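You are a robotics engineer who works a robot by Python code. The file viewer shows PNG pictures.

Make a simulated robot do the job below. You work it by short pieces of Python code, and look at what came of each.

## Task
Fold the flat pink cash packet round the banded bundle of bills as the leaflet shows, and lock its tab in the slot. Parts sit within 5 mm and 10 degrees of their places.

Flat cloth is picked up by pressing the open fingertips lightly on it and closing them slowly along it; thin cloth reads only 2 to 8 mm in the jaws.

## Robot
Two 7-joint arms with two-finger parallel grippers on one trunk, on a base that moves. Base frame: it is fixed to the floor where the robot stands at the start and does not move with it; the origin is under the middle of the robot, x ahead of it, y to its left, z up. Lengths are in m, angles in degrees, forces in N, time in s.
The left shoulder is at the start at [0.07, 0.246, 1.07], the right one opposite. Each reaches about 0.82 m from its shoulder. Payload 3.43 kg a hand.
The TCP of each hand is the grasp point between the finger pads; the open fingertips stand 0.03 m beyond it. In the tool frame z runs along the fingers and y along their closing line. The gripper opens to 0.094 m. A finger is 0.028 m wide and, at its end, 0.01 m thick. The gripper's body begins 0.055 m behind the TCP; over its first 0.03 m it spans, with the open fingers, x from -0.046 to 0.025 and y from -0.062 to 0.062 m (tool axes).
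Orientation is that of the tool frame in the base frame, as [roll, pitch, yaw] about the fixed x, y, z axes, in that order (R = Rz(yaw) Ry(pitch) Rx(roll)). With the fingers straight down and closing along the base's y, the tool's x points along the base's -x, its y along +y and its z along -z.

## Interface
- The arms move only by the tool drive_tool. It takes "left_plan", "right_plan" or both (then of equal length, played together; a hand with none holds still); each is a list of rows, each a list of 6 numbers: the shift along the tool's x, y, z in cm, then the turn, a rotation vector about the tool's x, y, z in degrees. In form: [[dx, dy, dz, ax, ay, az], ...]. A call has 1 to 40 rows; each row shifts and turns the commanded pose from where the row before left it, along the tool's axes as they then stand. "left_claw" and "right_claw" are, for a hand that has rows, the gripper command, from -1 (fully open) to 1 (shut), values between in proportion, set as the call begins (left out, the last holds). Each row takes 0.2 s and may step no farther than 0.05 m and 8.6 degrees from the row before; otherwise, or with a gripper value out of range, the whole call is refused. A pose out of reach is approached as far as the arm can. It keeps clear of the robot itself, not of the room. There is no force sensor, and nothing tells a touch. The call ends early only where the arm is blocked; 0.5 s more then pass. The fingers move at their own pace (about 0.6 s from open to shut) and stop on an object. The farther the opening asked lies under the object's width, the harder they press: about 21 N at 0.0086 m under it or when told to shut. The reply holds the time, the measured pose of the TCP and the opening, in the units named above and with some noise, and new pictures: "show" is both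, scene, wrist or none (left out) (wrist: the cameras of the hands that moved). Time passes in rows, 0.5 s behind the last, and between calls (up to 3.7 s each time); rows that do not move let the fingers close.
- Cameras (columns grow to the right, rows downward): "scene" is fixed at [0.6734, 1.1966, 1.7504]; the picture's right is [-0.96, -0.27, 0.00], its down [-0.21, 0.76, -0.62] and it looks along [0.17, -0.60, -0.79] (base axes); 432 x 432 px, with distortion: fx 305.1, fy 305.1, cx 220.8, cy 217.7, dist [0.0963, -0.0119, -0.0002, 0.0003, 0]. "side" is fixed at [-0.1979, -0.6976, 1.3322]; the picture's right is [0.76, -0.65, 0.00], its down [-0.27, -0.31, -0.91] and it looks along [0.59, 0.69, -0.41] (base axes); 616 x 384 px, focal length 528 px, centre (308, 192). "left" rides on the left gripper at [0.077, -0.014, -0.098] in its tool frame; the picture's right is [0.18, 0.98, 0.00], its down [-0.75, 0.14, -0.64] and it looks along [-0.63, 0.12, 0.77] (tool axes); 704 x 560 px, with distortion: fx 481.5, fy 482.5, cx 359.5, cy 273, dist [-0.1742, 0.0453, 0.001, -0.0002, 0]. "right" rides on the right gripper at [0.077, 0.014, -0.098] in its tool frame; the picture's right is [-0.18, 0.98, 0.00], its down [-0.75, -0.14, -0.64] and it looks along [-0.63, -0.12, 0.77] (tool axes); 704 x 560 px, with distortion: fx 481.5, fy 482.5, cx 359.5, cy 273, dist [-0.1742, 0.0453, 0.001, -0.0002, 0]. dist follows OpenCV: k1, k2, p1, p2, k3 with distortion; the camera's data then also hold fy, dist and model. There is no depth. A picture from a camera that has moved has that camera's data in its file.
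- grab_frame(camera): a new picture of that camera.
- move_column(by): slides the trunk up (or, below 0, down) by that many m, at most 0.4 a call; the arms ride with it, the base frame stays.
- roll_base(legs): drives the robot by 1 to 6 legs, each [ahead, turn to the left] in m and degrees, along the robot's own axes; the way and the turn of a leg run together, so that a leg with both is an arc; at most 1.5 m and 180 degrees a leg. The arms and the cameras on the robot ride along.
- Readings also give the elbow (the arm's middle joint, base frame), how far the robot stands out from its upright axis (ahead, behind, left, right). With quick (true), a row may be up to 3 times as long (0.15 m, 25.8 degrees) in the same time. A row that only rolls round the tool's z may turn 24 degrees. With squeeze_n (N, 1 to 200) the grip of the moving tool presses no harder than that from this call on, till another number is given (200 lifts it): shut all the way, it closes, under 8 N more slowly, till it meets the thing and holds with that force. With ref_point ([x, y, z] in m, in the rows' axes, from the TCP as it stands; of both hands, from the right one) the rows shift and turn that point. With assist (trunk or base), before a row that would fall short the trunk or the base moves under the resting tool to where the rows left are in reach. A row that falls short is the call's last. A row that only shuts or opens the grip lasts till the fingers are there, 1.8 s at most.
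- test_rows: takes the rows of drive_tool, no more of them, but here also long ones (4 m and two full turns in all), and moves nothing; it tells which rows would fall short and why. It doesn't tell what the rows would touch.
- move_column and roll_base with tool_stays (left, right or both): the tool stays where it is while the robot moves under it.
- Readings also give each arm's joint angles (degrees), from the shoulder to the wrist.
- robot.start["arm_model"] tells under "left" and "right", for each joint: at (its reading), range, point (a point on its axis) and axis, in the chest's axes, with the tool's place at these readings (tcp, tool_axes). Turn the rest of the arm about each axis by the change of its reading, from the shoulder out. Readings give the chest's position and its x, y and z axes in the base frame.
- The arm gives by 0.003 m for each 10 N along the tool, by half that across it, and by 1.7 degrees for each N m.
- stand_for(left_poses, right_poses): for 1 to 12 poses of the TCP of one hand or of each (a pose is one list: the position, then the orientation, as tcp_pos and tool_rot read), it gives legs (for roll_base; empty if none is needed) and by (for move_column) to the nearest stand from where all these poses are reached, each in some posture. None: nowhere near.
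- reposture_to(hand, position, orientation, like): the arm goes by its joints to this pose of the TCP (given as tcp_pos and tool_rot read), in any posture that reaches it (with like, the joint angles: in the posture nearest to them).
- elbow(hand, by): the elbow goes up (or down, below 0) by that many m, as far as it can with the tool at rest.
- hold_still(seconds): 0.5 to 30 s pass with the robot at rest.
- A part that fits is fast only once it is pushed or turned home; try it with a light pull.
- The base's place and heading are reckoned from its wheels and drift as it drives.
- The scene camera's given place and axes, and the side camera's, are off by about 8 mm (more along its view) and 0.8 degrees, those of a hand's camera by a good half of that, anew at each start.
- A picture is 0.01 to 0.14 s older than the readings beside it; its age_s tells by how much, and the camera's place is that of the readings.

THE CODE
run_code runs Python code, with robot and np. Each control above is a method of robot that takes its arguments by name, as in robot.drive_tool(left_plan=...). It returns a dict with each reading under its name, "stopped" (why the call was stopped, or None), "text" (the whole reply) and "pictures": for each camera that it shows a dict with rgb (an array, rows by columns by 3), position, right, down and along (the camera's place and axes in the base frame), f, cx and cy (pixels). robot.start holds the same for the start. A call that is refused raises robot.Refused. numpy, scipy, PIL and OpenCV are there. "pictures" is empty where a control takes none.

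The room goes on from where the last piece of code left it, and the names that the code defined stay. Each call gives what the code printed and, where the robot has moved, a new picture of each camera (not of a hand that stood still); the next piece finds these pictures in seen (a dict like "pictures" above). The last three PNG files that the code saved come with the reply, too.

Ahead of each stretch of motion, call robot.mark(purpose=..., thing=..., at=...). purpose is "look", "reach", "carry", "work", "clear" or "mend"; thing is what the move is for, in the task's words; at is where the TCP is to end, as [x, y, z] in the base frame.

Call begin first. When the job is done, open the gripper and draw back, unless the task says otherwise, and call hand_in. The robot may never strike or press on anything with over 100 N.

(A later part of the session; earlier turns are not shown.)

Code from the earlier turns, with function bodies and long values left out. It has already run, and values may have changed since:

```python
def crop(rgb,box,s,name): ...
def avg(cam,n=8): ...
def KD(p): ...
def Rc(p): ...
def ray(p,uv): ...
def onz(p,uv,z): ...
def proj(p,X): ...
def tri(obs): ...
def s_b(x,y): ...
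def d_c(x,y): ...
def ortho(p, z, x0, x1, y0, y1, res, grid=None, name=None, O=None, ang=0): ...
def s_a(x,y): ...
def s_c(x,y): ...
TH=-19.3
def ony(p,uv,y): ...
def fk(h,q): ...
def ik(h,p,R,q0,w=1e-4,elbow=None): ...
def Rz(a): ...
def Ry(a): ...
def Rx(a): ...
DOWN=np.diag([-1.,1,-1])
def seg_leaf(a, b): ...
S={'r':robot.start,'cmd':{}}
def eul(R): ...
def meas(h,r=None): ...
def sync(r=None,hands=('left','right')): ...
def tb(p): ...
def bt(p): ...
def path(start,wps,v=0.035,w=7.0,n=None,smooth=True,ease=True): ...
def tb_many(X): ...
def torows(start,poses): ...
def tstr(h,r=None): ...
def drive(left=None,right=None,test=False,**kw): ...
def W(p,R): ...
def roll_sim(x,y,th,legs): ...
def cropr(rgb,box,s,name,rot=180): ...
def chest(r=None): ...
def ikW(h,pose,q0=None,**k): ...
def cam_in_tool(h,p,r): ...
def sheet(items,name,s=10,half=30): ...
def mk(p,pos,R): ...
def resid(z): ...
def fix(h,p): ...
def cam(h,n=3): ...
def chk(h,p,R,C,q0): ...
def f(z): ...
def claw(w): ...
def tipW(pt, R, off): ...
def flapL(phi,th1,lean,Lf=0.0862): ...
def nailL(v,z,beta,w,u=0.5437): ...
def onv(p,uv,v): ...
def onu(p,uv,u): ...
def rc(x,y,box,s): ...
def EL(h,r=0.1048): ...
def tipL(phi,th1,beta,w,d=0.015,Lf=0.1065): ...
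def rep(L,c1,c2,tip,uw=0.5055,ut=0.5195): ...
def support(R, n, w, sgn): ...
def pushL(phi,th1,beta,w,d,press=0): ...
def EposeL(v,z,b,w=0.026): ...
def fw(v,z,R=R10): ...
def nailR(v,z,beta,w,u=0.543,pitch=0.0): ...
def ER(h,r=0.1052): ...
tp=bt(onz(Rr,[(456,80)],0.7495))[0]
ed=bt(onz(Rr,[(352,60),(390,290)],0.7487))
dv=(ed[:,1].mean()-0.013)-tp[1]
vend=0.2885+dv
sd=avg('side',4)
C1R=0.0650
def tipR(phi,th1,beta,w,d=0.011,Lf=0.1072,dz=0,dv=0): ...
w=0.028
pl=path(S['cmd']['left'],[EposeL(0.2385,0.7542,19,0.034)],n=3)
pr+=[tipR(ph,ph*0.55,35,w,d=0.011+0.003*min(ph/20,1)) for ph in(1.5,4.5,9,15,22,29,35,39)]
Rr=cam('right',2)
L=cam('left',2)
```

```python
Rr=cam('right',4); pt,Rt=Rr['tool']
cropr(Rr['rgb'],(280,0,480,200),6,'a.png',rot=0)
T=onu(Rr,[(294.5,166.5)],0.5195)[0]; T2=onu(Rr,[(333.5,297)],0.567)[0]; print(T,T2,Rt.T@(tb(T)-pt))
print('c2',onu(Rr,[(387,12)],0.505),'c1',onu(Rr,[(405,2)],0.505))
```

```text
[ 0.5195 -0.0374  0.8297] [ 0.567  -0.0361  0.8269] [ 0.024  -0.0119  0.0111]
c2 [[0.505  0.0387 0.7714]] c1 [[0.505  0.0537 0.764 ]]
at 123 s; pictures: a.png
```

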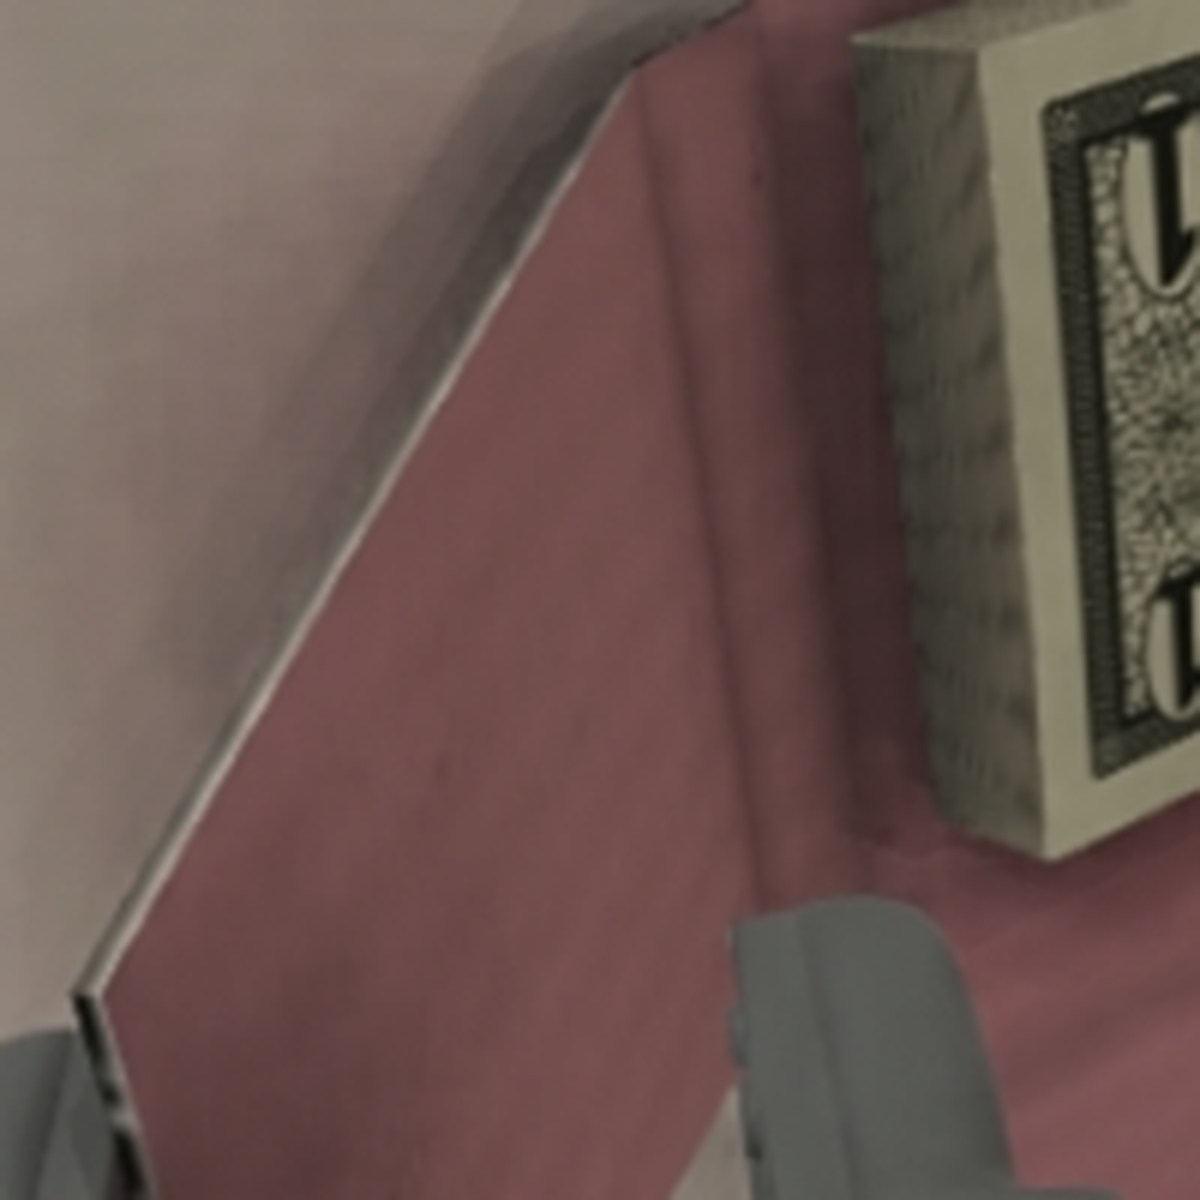

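```python
def pushR(phi,th1,beta,w,d):
    R=Rx(beta)@DOWN; a=np.radians(phi); n=np.array([0,-np.sin(a),-np.cos(a)]); t=np.array([0,-np.cos(a),np.sin(a)])
    Q=np.array([0.5432,C1R-0.0188*np.cos(np.radians(th1)),0.7505+0.0188*np.sin(np.radians(th1))])+d*t+0.0005*n
    E=np.array([0,-w/2,0.03]); nt=R.T@n
    cands=[E,E+[0,-0.009,0],E+[0,0,-(0.1072-d)]]
    lift=max((E-c)@nt for c in cands)
    return tipW(Q+n*lift,R,E)
w=0.023
seq=[(44,34),(52,33),(61,32),(71,31),(82,30),(93,30),(104,30),(115,30),(126,30),(137,30),(148,30),(158,30),(167,30),(174,30),(179,30),(181,30)]
pr=[pushR(ph,ph*0.52,b,w,0.0885) for ph,b in seq]
print(np.array([bt(p[0]) for p in pr])[[0,1,-3,-1]],bt(S['cmd']['right'][0]))
drive(right=pr,test=True)
r=drive(right=pr,right_claw=claw(w))
Rr=cam('right',3); L=cam('left',3); print(bt(Rr['tool'][0]),bt(S['cmd']['right'][0]))
sd=avg('side',4); crop(sd['rgb'],(330,200,470,310),9,'c.png')
```

```text
[[ 0.5432 -0.0263  0.8474]
 [ 0.5432 -0.0146  0.8589]
 [ 0.5432  0.1477  0.8144]
 [ 0.5432  0.1499  0.8046]] [ 0.5432 -0.0335  0.8458]
every row is in reach
right: T[0.5424 0.1496 0.8066] err_mm[-0.7575 -0.2942  2.0278] rot_err[-0.  -0.2 -0. ] w=0.0228 q=[98.5, 29.4, 41.7, 112.9, -88.8, -19.6, 82.6] elbowT[ 0.4908 -0.1835  1.2023]
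t 126.9 rows 16 stopped None chest [0.213, 0.127, 1.1862]
[0.5414 0.1517 0.8066] [0.5432 0.1499 0.8046]
at 127 s; pictures: scene, right, side, c.png
```

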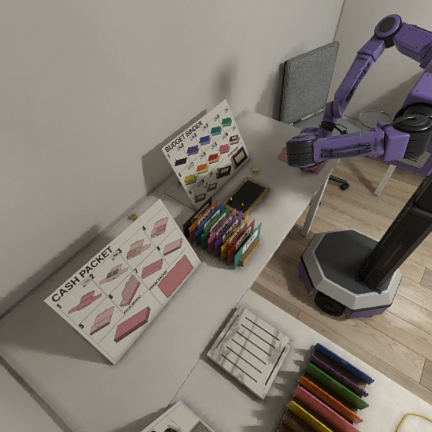

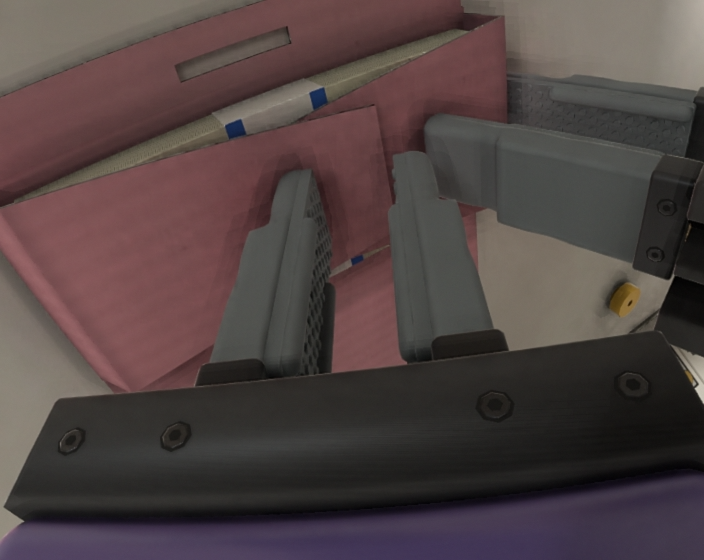

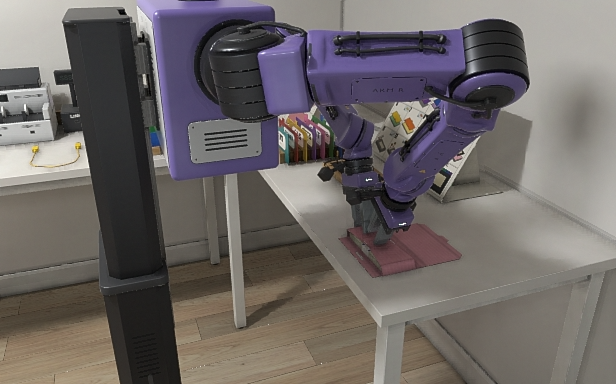

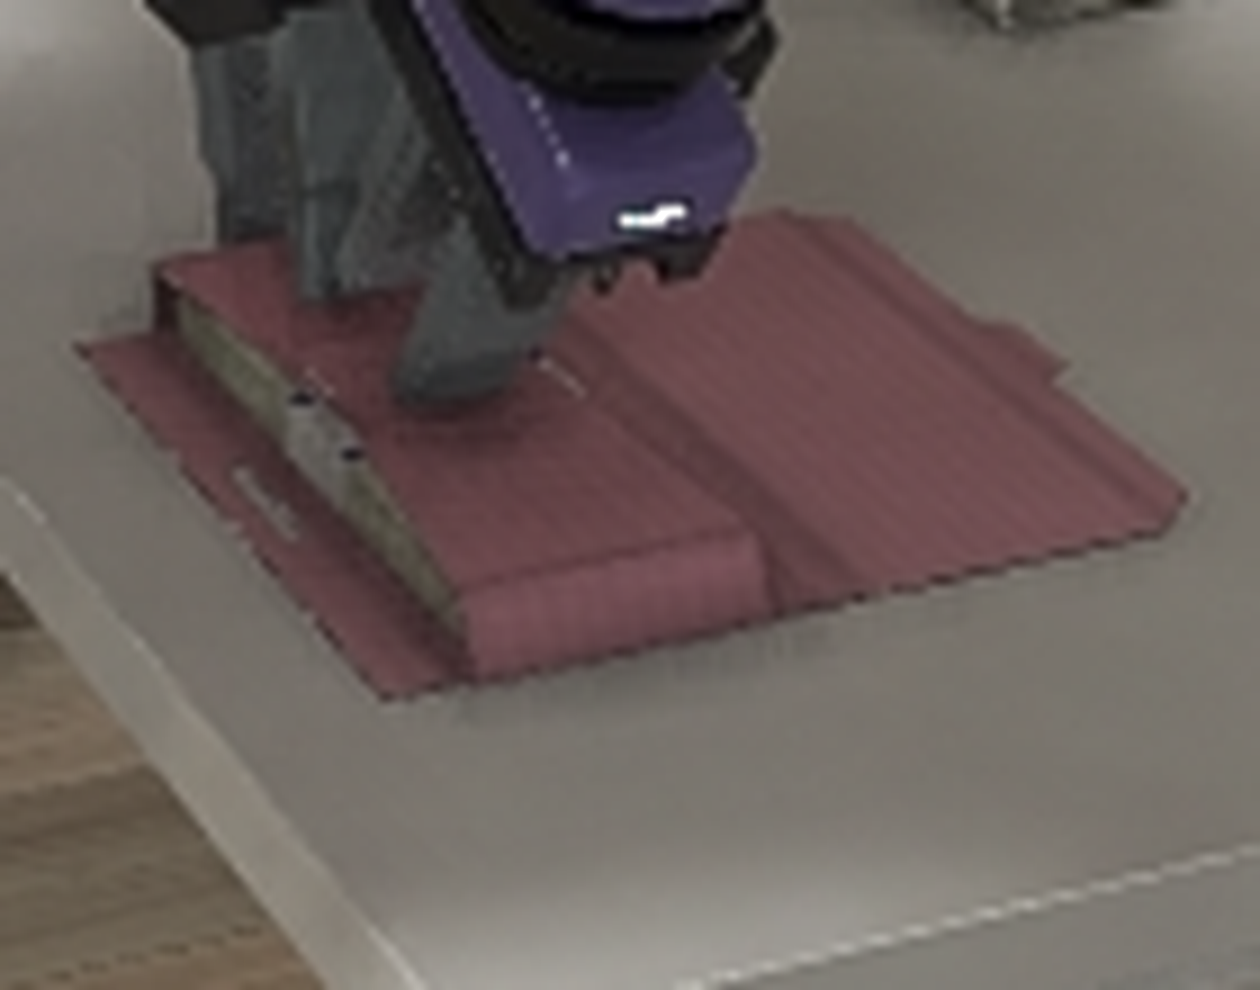

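```python
Rr=cam('right',4); L=cam('left',4); print(bt(Rr['tool'][0]),bt(Rr['position']),bt(L['tool'][0]),bt(L['position']))
ortho(Rr,0.7685,0.47,0.62,0.04,0.26,0.00018,0.01,'a.png',ang=TH)
ortho(Rr,0.750,0.47,0.62,0.04,0.26,0.00018,0.01,'b.png',ang=TH)
ortho(L,0.7675,0.47,0.62,0.05,0.26,0.00018,0.01,'c.png',ang=TH)
```

```text
[0.5414 0.1517 0.8066] [0.4655 0.1165 0.8968] [0.5441 0.2312 0.7904] [0.4666 0.2544 0.8867]
at 127 s; pictures: a.png, b.png, c.png
```

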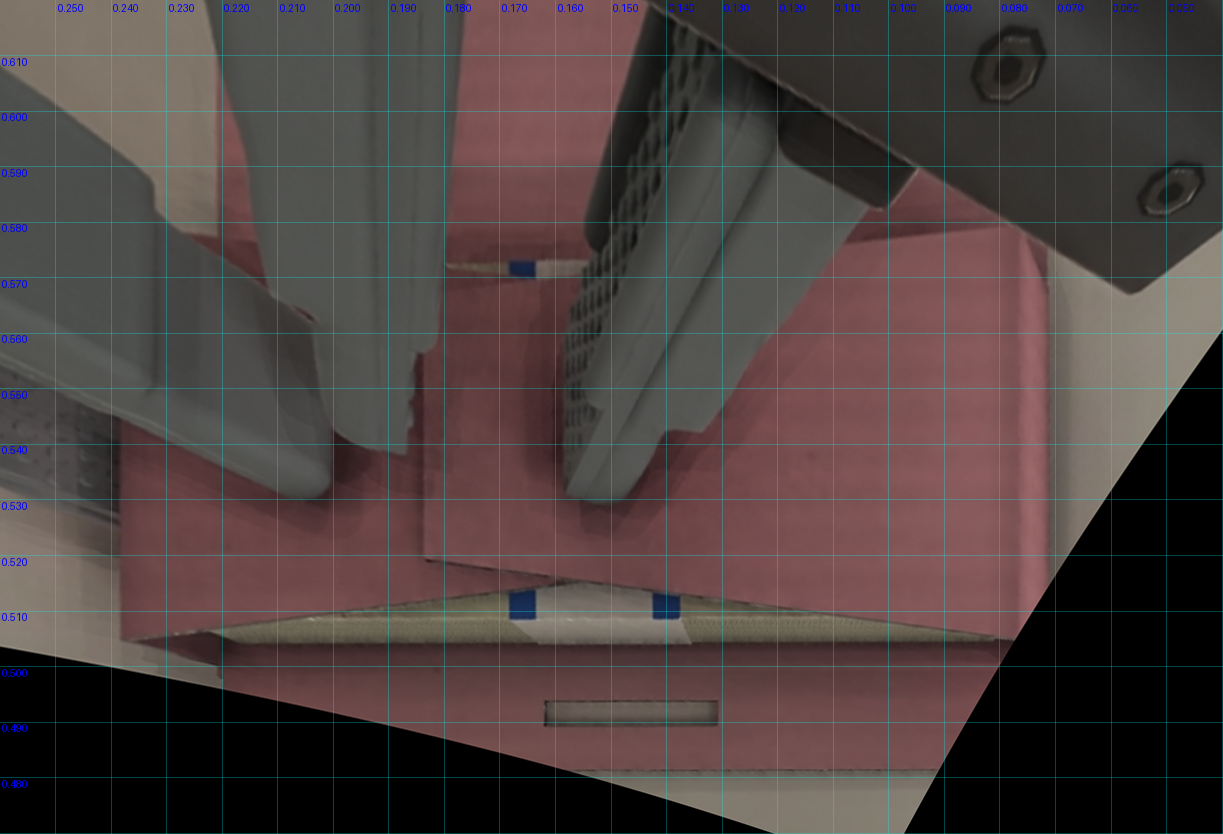

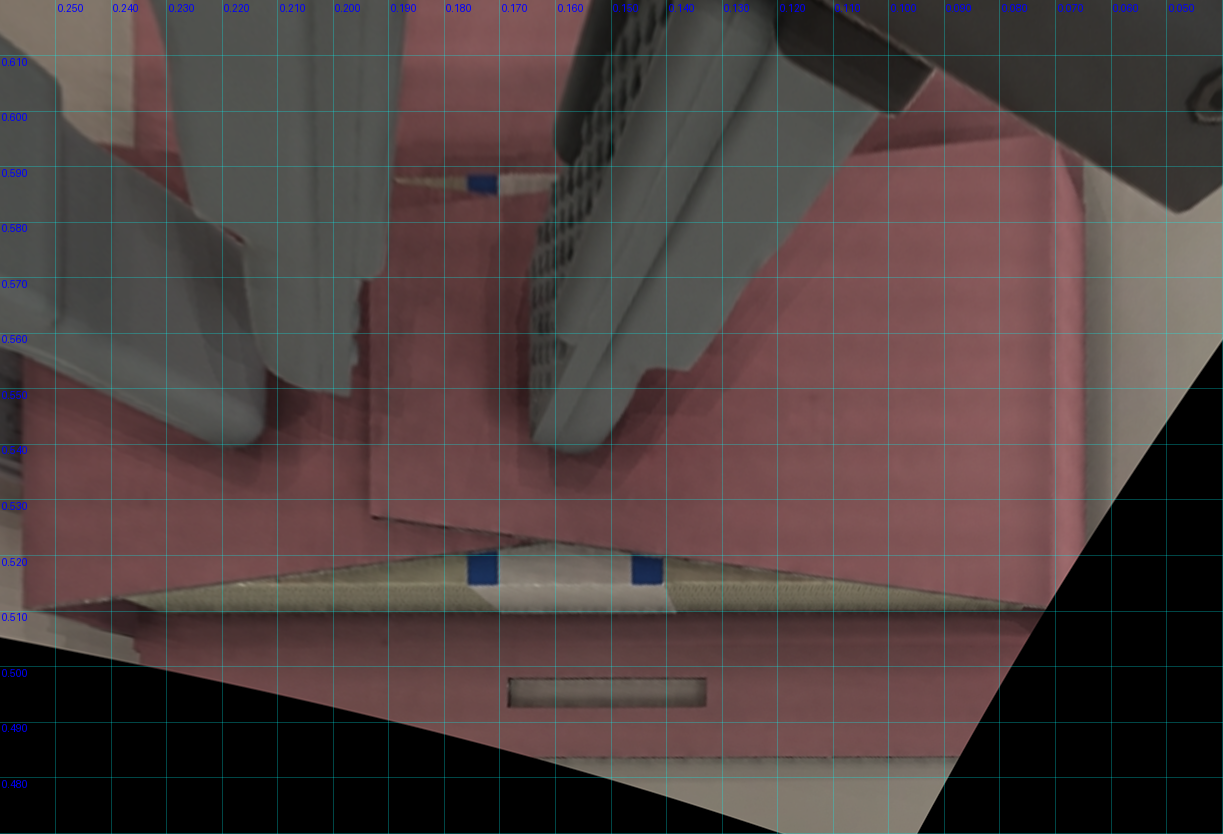

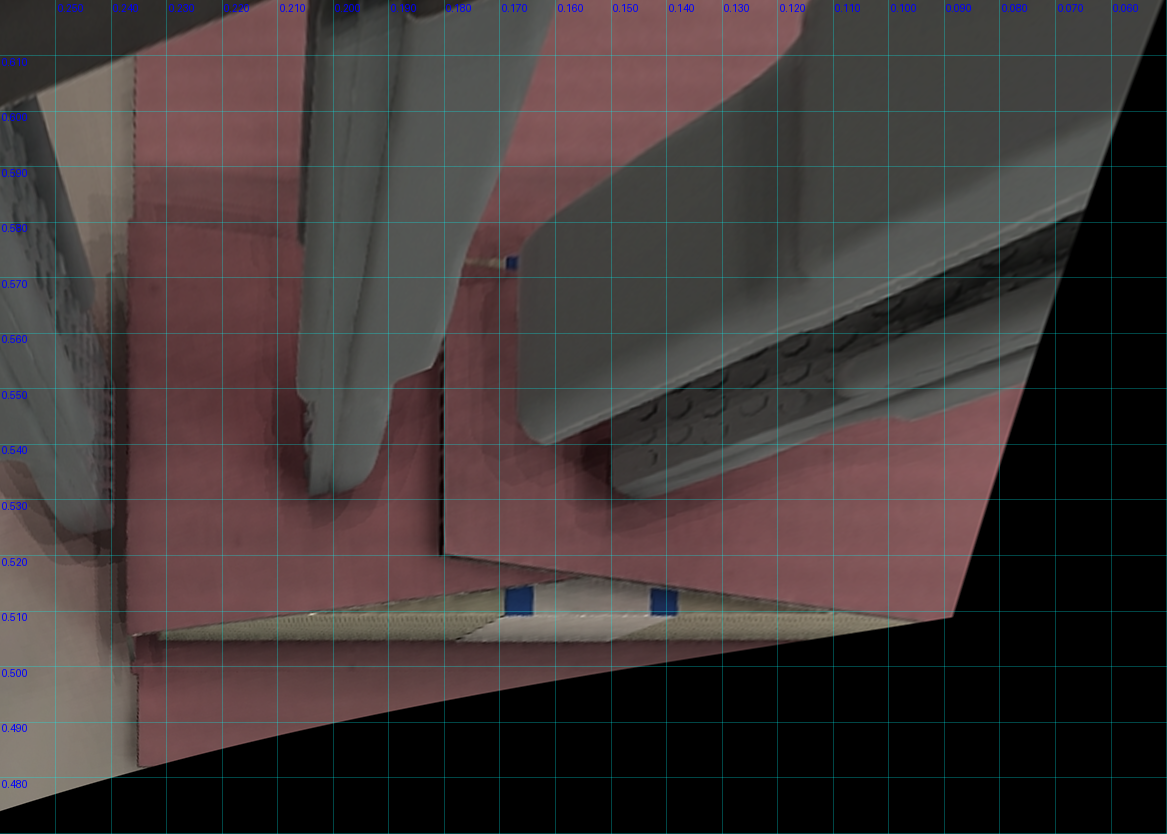

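```python
robot.mark(purpose='work',thing='right wall of the cash packet',at=[float(x) for x in S['cmd']['right'][0]+tb([0,-0.021,0])])
c=S['cmd']['right']; c0R=c
pr=[(c[0]+tb([0,dv,dz]),c[1]) for dv,dz in((-0.0005,-0.0015),(-0.003,-0.002),(-0.007,-0.0018),(-0.011,-0.0018),(-0.015,-0.002),(-0.019,-0.002),(-0.021,-0.002))]
r=drive(right=pr)
Rr=cam('right',3); print(bt(Rr['tool'][0]),bt(Rr['position']))
ortho(Rr,0.7675,0.47,0.62,0.04,0.26,0.00018,0.01,'a.png',ang=TH)
sd=avg('side',4); crop(sd['rgb'],(330,200,470,310),9,'c.png')
```

```text
right: T[0.542  0.1275 0.806 ] err_mm[-1.1832 -1.3758  3.4278] rot_err[ 0.3998 -0.2003 -0.0993] w=0.021 q=[98.4, 34.0, 41.2, 114.1, -85.7, -20.1, 76.2] elbowT[ 0.4829 -0.2044  1.2013]
t 128.7 rows 7 stopped None chest [0.2122, 0.127, 1.187]
[0.5428 0.1309 0.8062] [0.467  0.095  0.8962]
at 129 s; pictures: scene, right, side, a.png, c.png
```

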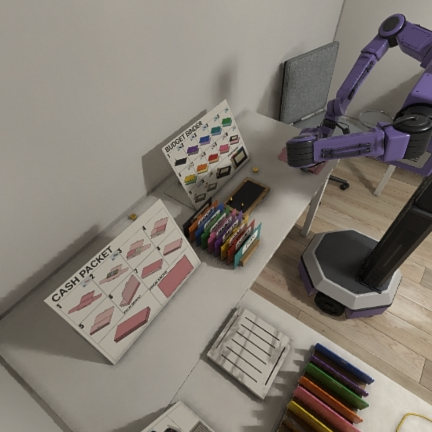

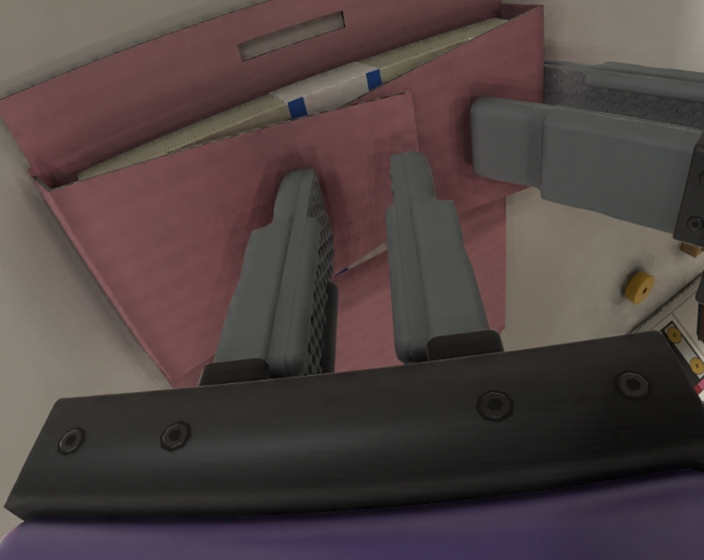

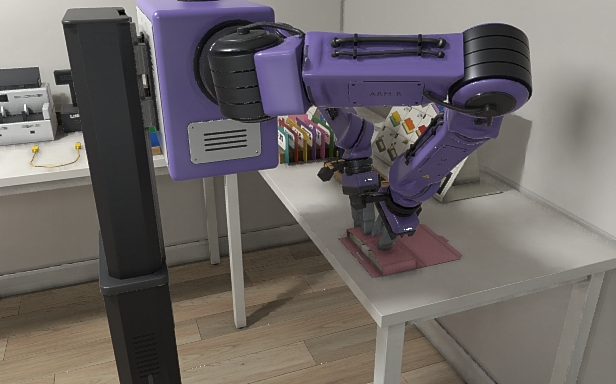

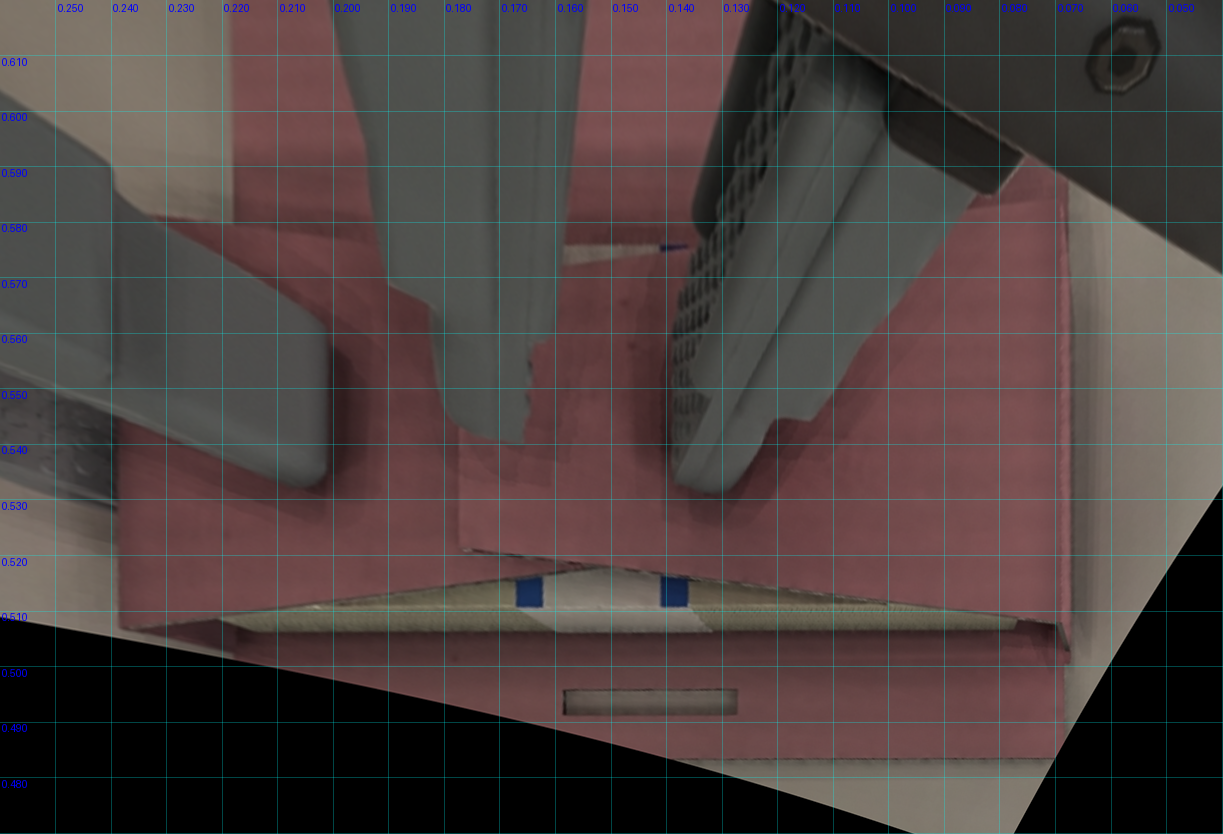

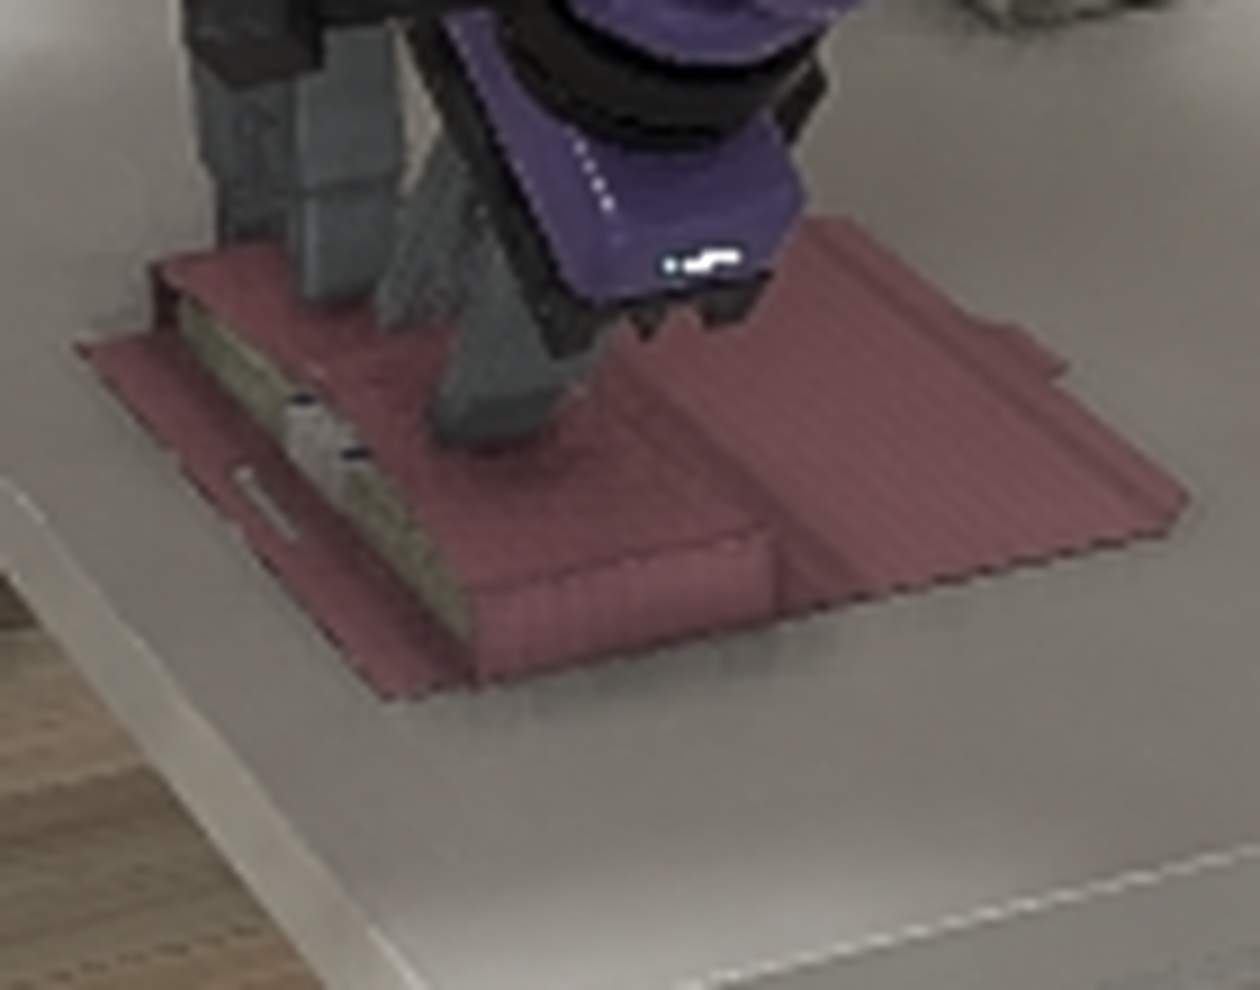

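```python
c=S['cmd']['right']
pr=[(c[0]+tb([0,dv,dz]),c[1]) for dv,dz in((-0.002,-0.0005),(-0.006,-0.0007),(-0.011,-0.0007),(-0.016,-0.0007),(-0.020,-0.0009),(-0.022,-0.001))]
r=drive(right=pr)
Rr=cam('right',3); print(bt(Rr['tool'][0]),bt(Rr['position']))
ortho(Rr,0.7675,0.47,0.62,0.04,0.26,0.00018,0.01,'a.png',ang=TH)
sd=avg('side',4); crop(sd['rgb'],(330,200,470,310),9,'c.png')
```

```text
right: T[0.5425 0.1068 0.8064] err_mm[-0.7124 -0.084   4.8278] rot_err[ 0.1998 -0.1003 -0.1998] w=0.0217 q=[99.1, 38.1, 40.1, 115.1, -81.8, -21.0, 69.7] elbowT[ 0.4665 -0.2171  1.2049]
t 130.4 rows 6 stopped None chest [0.2119, 0.1267, 1.187]
[0.5415 0.1076 0.8056] [0.4661 0.0719 0.8959]
at 130 s; pictures: scene, right, side, a.png, c.png
```

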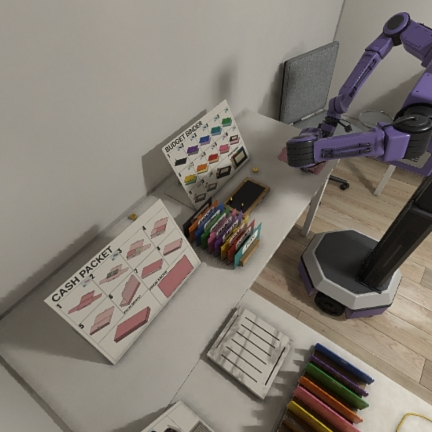

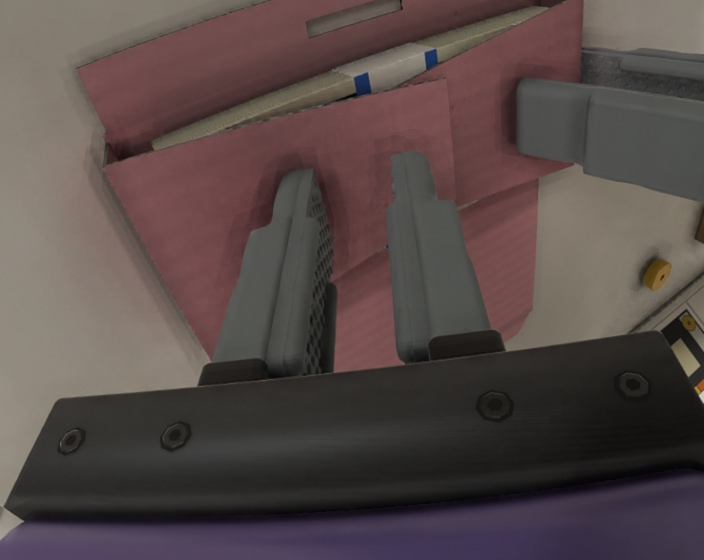

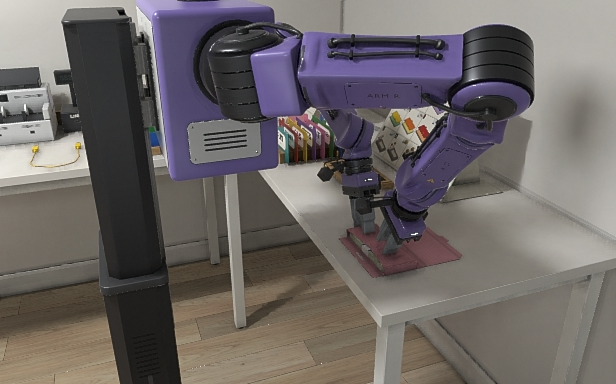

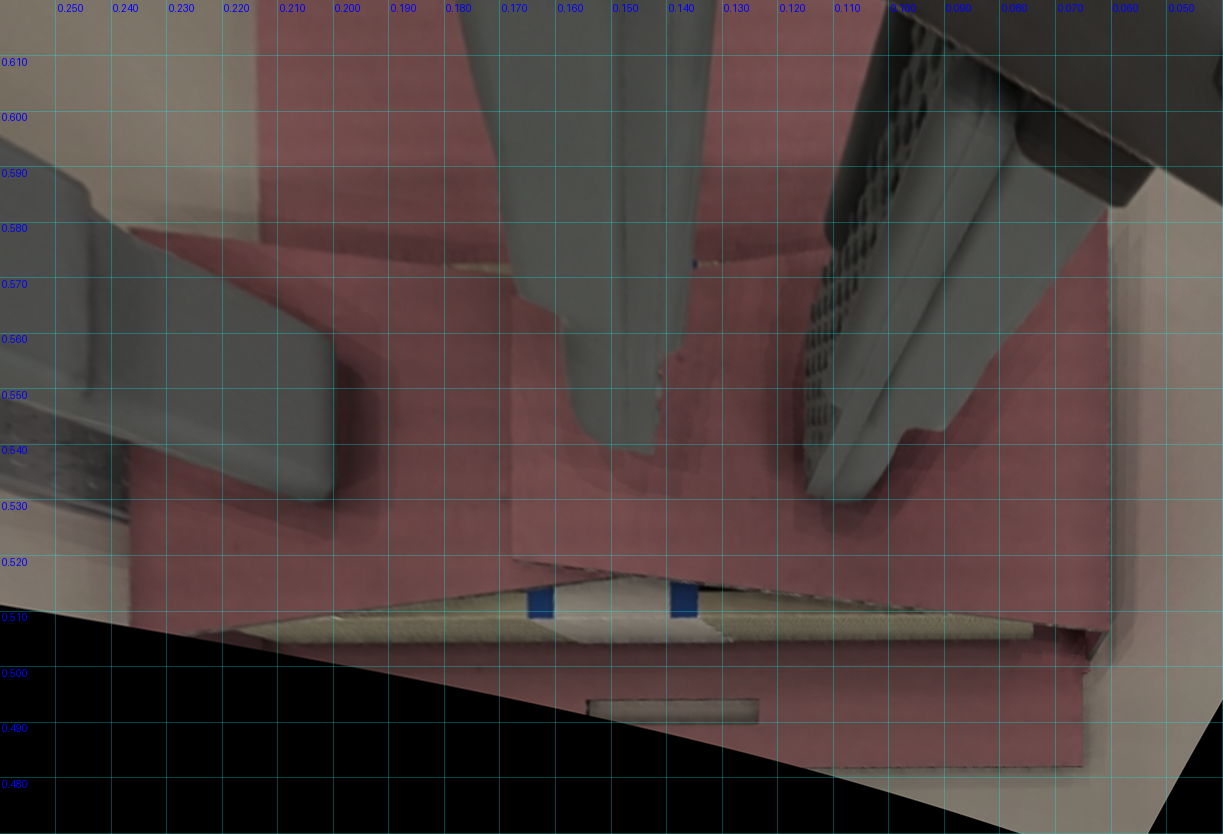

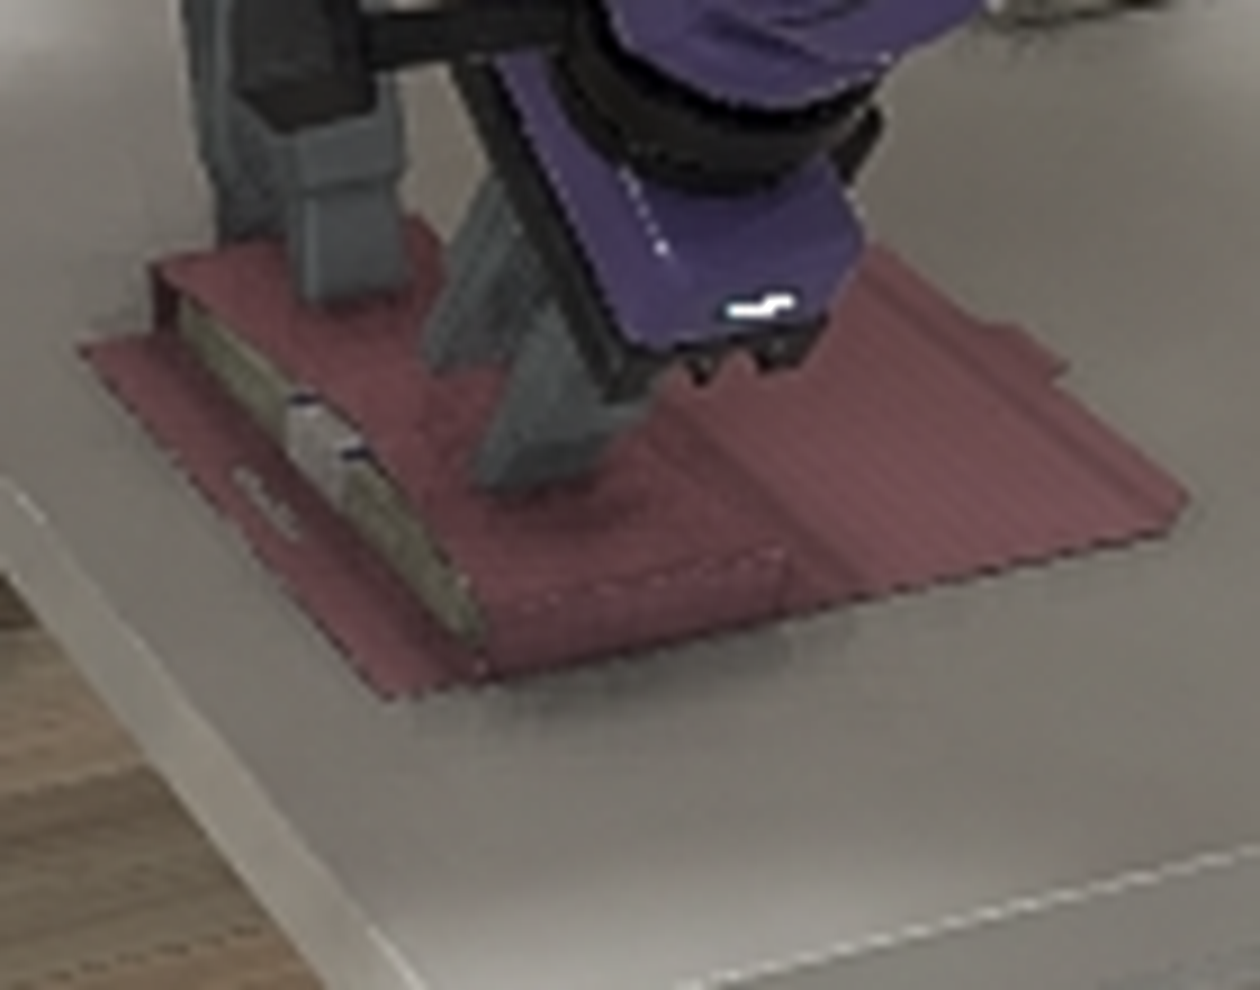

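```python
c=S['cmd']['right']
r=drive(right=[(c[0]+tb([0,dv,dz]),c[1]) for dv,dz in((0.0005,0.004),(0.002,0.007))])
Rr=cam('right',3); print(bt(Rr['tool'][0]),bt(Rr['position']))
ortho(Rr,0.7675,0.47,0.62,0.04,0.26,0.00018,0.01,'a.png',ang=TH)
sd=avg('side',4); crop(sd['rgb'],(330,200,470,310),9,'c.png')
```

```text
right: T[0.5423 0.1079 0.8092] err_mm[-0.8872 -0.9797  0.6278] rot_err[-0.0002 -0.1    -0.2   ] w=0.0226 q=[99.8, 37.9, 40.0, 115.5, -81.8, -21.2, 70.5] elbowT[ 0.4707 -0.2182  1.2055]
t 131.1 rows 2 stopped None chest [0.2144, 0.1258, 1.1875]
[0.5422 0.1092 0.8108] [0.4664 0.0739 0.9011]
at 131 s; pictures: scene, side, a.png, c.png
```

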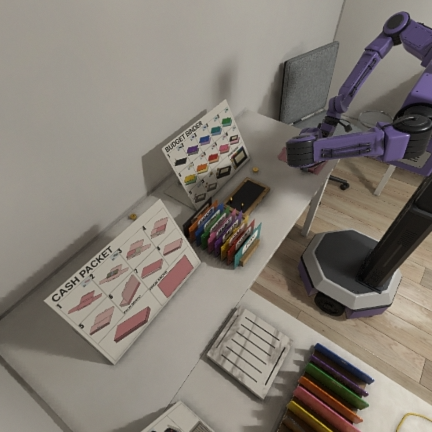

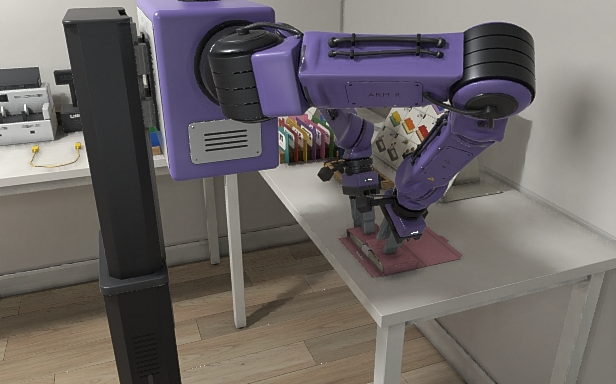

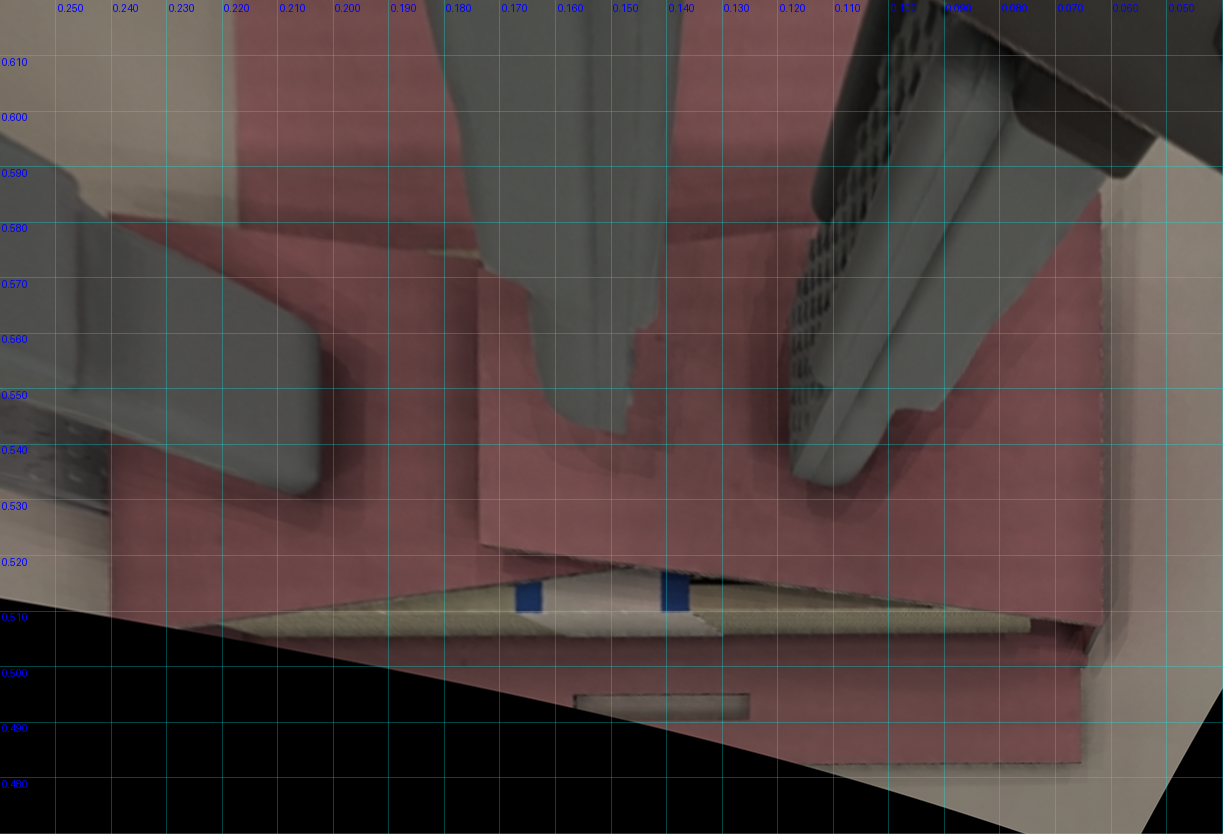

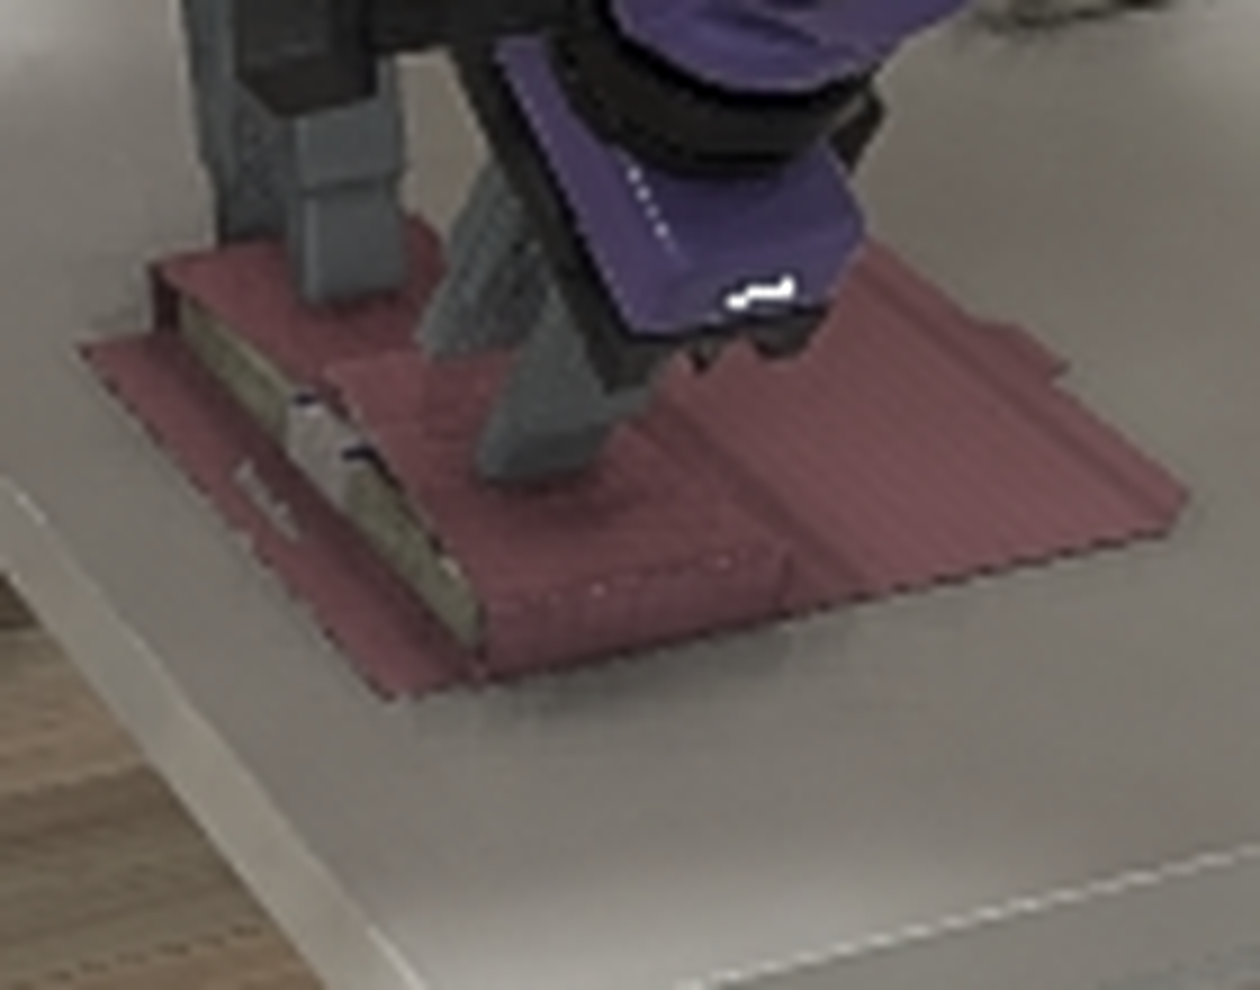

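```python
VC=0.0255
poses={'L hold pitch40':('left',tipW([0.525,VC,0.768],Ry(-40)@DOWN,[0.0135,0,0.03])),
'L hold pitch30':('left',tipW([0.525,VC,0.768],Ry(-30)@DOWN,[0.0135,0,0.03])),
'L yaw-90 b35':('left',tipW([0.49,VC,0.765],Ry(-35)@Rz(-90)@DOWN,[0,-0.02,0.03])),
'L yaw-90 b35 hold':('left',tipW([0.525,VC,0.768],Ry(-35)@Rz(-90)@DOWN,[0,-0.01,0.03])),
'R wall':('right',nailR(-0.054,0.74,35,0.04,u=0.476)),
'R lid':('right',nailR(-0.054,0.74,35,0.04,u=0.686)),
'R lid up':('right',nailR(-0.03,0.83,35,0.04,u=0.60)),
'R yaw90 b35':('right',tipW([0.49,VC,0.765],Ry(-35)@Rz(90)@DOWN,[0,0.02,0.03])),
}
for k,(h,p) in poses.items():
    q,ep,er,pts=ikW(h,p); print(k,q.round(0),round(ep,4),round(er,1),'el',pts[3],'wr',pts[5])
    t=robot.test_rows(**{h+'_plan':torows(S['cmd'][h],[p])}); print('   ',t['text'][:300])
```

```text
L hold pitch40 [  72.  -19.   60.   84. -112. -101.  153.] 0.0 0.0 el [0.4781 0.3158 1.0915] wr [0.3939 0.0255 0.9452]
    left hand would fall short: row 1 (row 1: the arm would meet the other arm; short by 0.071 m and 15.0 degrees; another posture of the arm reaches the last pose; with assist the robot looks for a place from which the rows are in reach)
L hold pitch30 [  77.  -18.   61.   83. -103.  -91.  144.] 0.0 0.0 el [0.4878 0.3199 1.1146] wr [0.4267 0.0255 0.9653]
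    left hand would fall short: row 1 (row 1: the arm would meet the other arm; short by 0.062 m and 11.0 degrees; the last pose is in reach with the trunk moved by -0.3 m; with assist the robot looks for a place from which the rows are in reach)
L yaw-90 b35 [  79.  -23.   57.   87. -103.  -96.   66.] 0.0 0.0 el [0.4799 0.2996 1.123 ] wr [0.3802 0.0255 0.9567]
    left hand would fall short: row 1 (row 1: the arm would meet the other arm; short by 0.082 m and 39.0 degrees; another posture of the arm reaches the last pose; with assist the robot looks for a place from which the rows are in reach)
L yaw-90 b35 hold [  81.  -23.   55.   84. -103.  -90.   61.] 0.0 0.0 el [0.4823 0.2999 1.1322] wr [0.407  0.0255 0.9539]
    left hand would fall short: row 1 (row 1: the arm would meet the other arm; short by 0.076 m and 37.0 degrees; another posture of the arm reaches the last pose; with assist the robot looks for a place from which the rows are in reach)
R wall [ 91.  78.  39. 119. -62. -32.  20.] 0.0 0.0 el [ 0.309  -0.3363  1.1665] wr [ 0.476  -0.1638  0.9317]
    every row is in reach
R lid [ 74.  50.  69.  74. -33. -56.  13.] 0.0 0.0 el [ 0.4264 -0.2614  1.1209] wr [ 0.686  -0.1638  0.9317]
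    every row is in reach
R lid up [ 98.  67.  52. 109. -45. -49.  30.] 0.0 0.0 el [ 0.3669 -0.3139  1.1893] wr [ 0.6    -0.1398  1.0217]
    every row is in reach
R yaw90 b35 [ 100.   24.   25.  137. -142.  -84.   77.] 0.0 0.0 el [ 0.5    -0.1649  1.206 ] wr [0.3802 0.0255 0.9567]
    every row is in reach
at 131 s; pictures: scene, side
```

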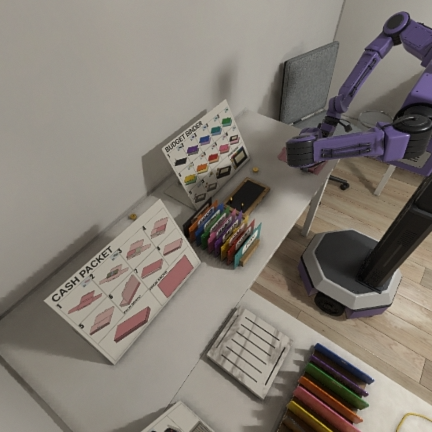

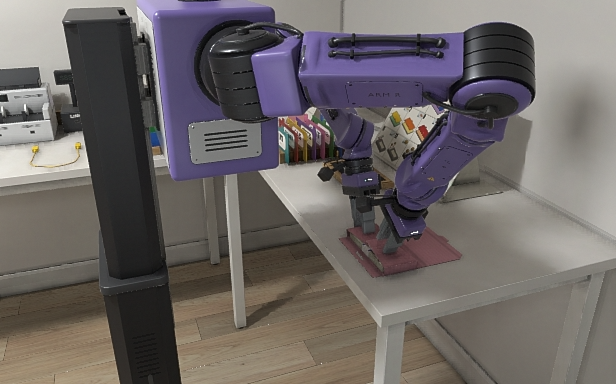

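```python
vend=0.2385-0.1245
robot.mark(purpose='work',thing='cash packet',at=[float(x) for x in EposeL(vend,0.7595,19,0.034)[0]])
n=16
c=S['cmd']['left']
pl=[EposeL(0.2388,0.757,19,0.034),EposeL(0.239,0.7595,19,0.034),EposeL(0.239,0.7595,19,0.034)]
pl+=path(pl[-1],[EposeL(vend,0.7595,19,0.034)],n=n-3)
pr=path(S['cmd']['right'],[nailR(0.085,0.81,31,0.04),nailR(-0.03,0.815,37,0.04,u=0.51),nailR(-0.085,0.77,43,0.04,u=0.48),nailR(-0.083,0.743,45,0.04,u=0.476)],n=13)
drive(left=pl,right=pr,test=True)
r=drive(left=pl,right=pr,right_claw=claw(0.04))
L=cam('left',3); Rr=cam('right',3); print(bt(L['tool'][0]),bt(L['position']),bt(Rr['tool'][0]),bt(Rr['position']))
ortho(Rr,0.750,0.43,0.72,-0.10,0.14,0.00024,0.01,'a.png',ang=TH)
sd=avg('side',4); crop(sd['rgb'],(350,210,490,320),9,'c.png')
```

```text
every row is in reach
left: T[0.5442 0.1055 0.7944] err_mm[ 0.5151 -2.1933  0.9998] rot_err[-0.0002  0.1     0.2   ] w=0.0343 q=[76.1, 12.5, 68.3, 95.0, -91.3, -56.5, 103.4] elbowT[0.507  0.4717 1.111 ]
right: T[ 0.4753 -0.0898  0.7771] err_mm[-0.7234  0.3125 -1.2553] rot_err[-0.5    -0.1    -0.0004] w=0.0397 q=[93.4, 80.9, 34.4, 110.2, -27.7, -39.4, -13.3] elbowT[ 0.2926 -0.3395  1.1713]
t 134.8 rows 16 stopped None chest [0.2138, 0.1265, 1.1902]
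[0.5434 0.1081 0.793 ] [0.4659 0.1304 0.8895] [ 0.4745 -0.0898  0.7782] [ 0.3989 -0.1468  0.8567]
at 135 s; pictures: scene, right, left, side, a.png, c.png
```

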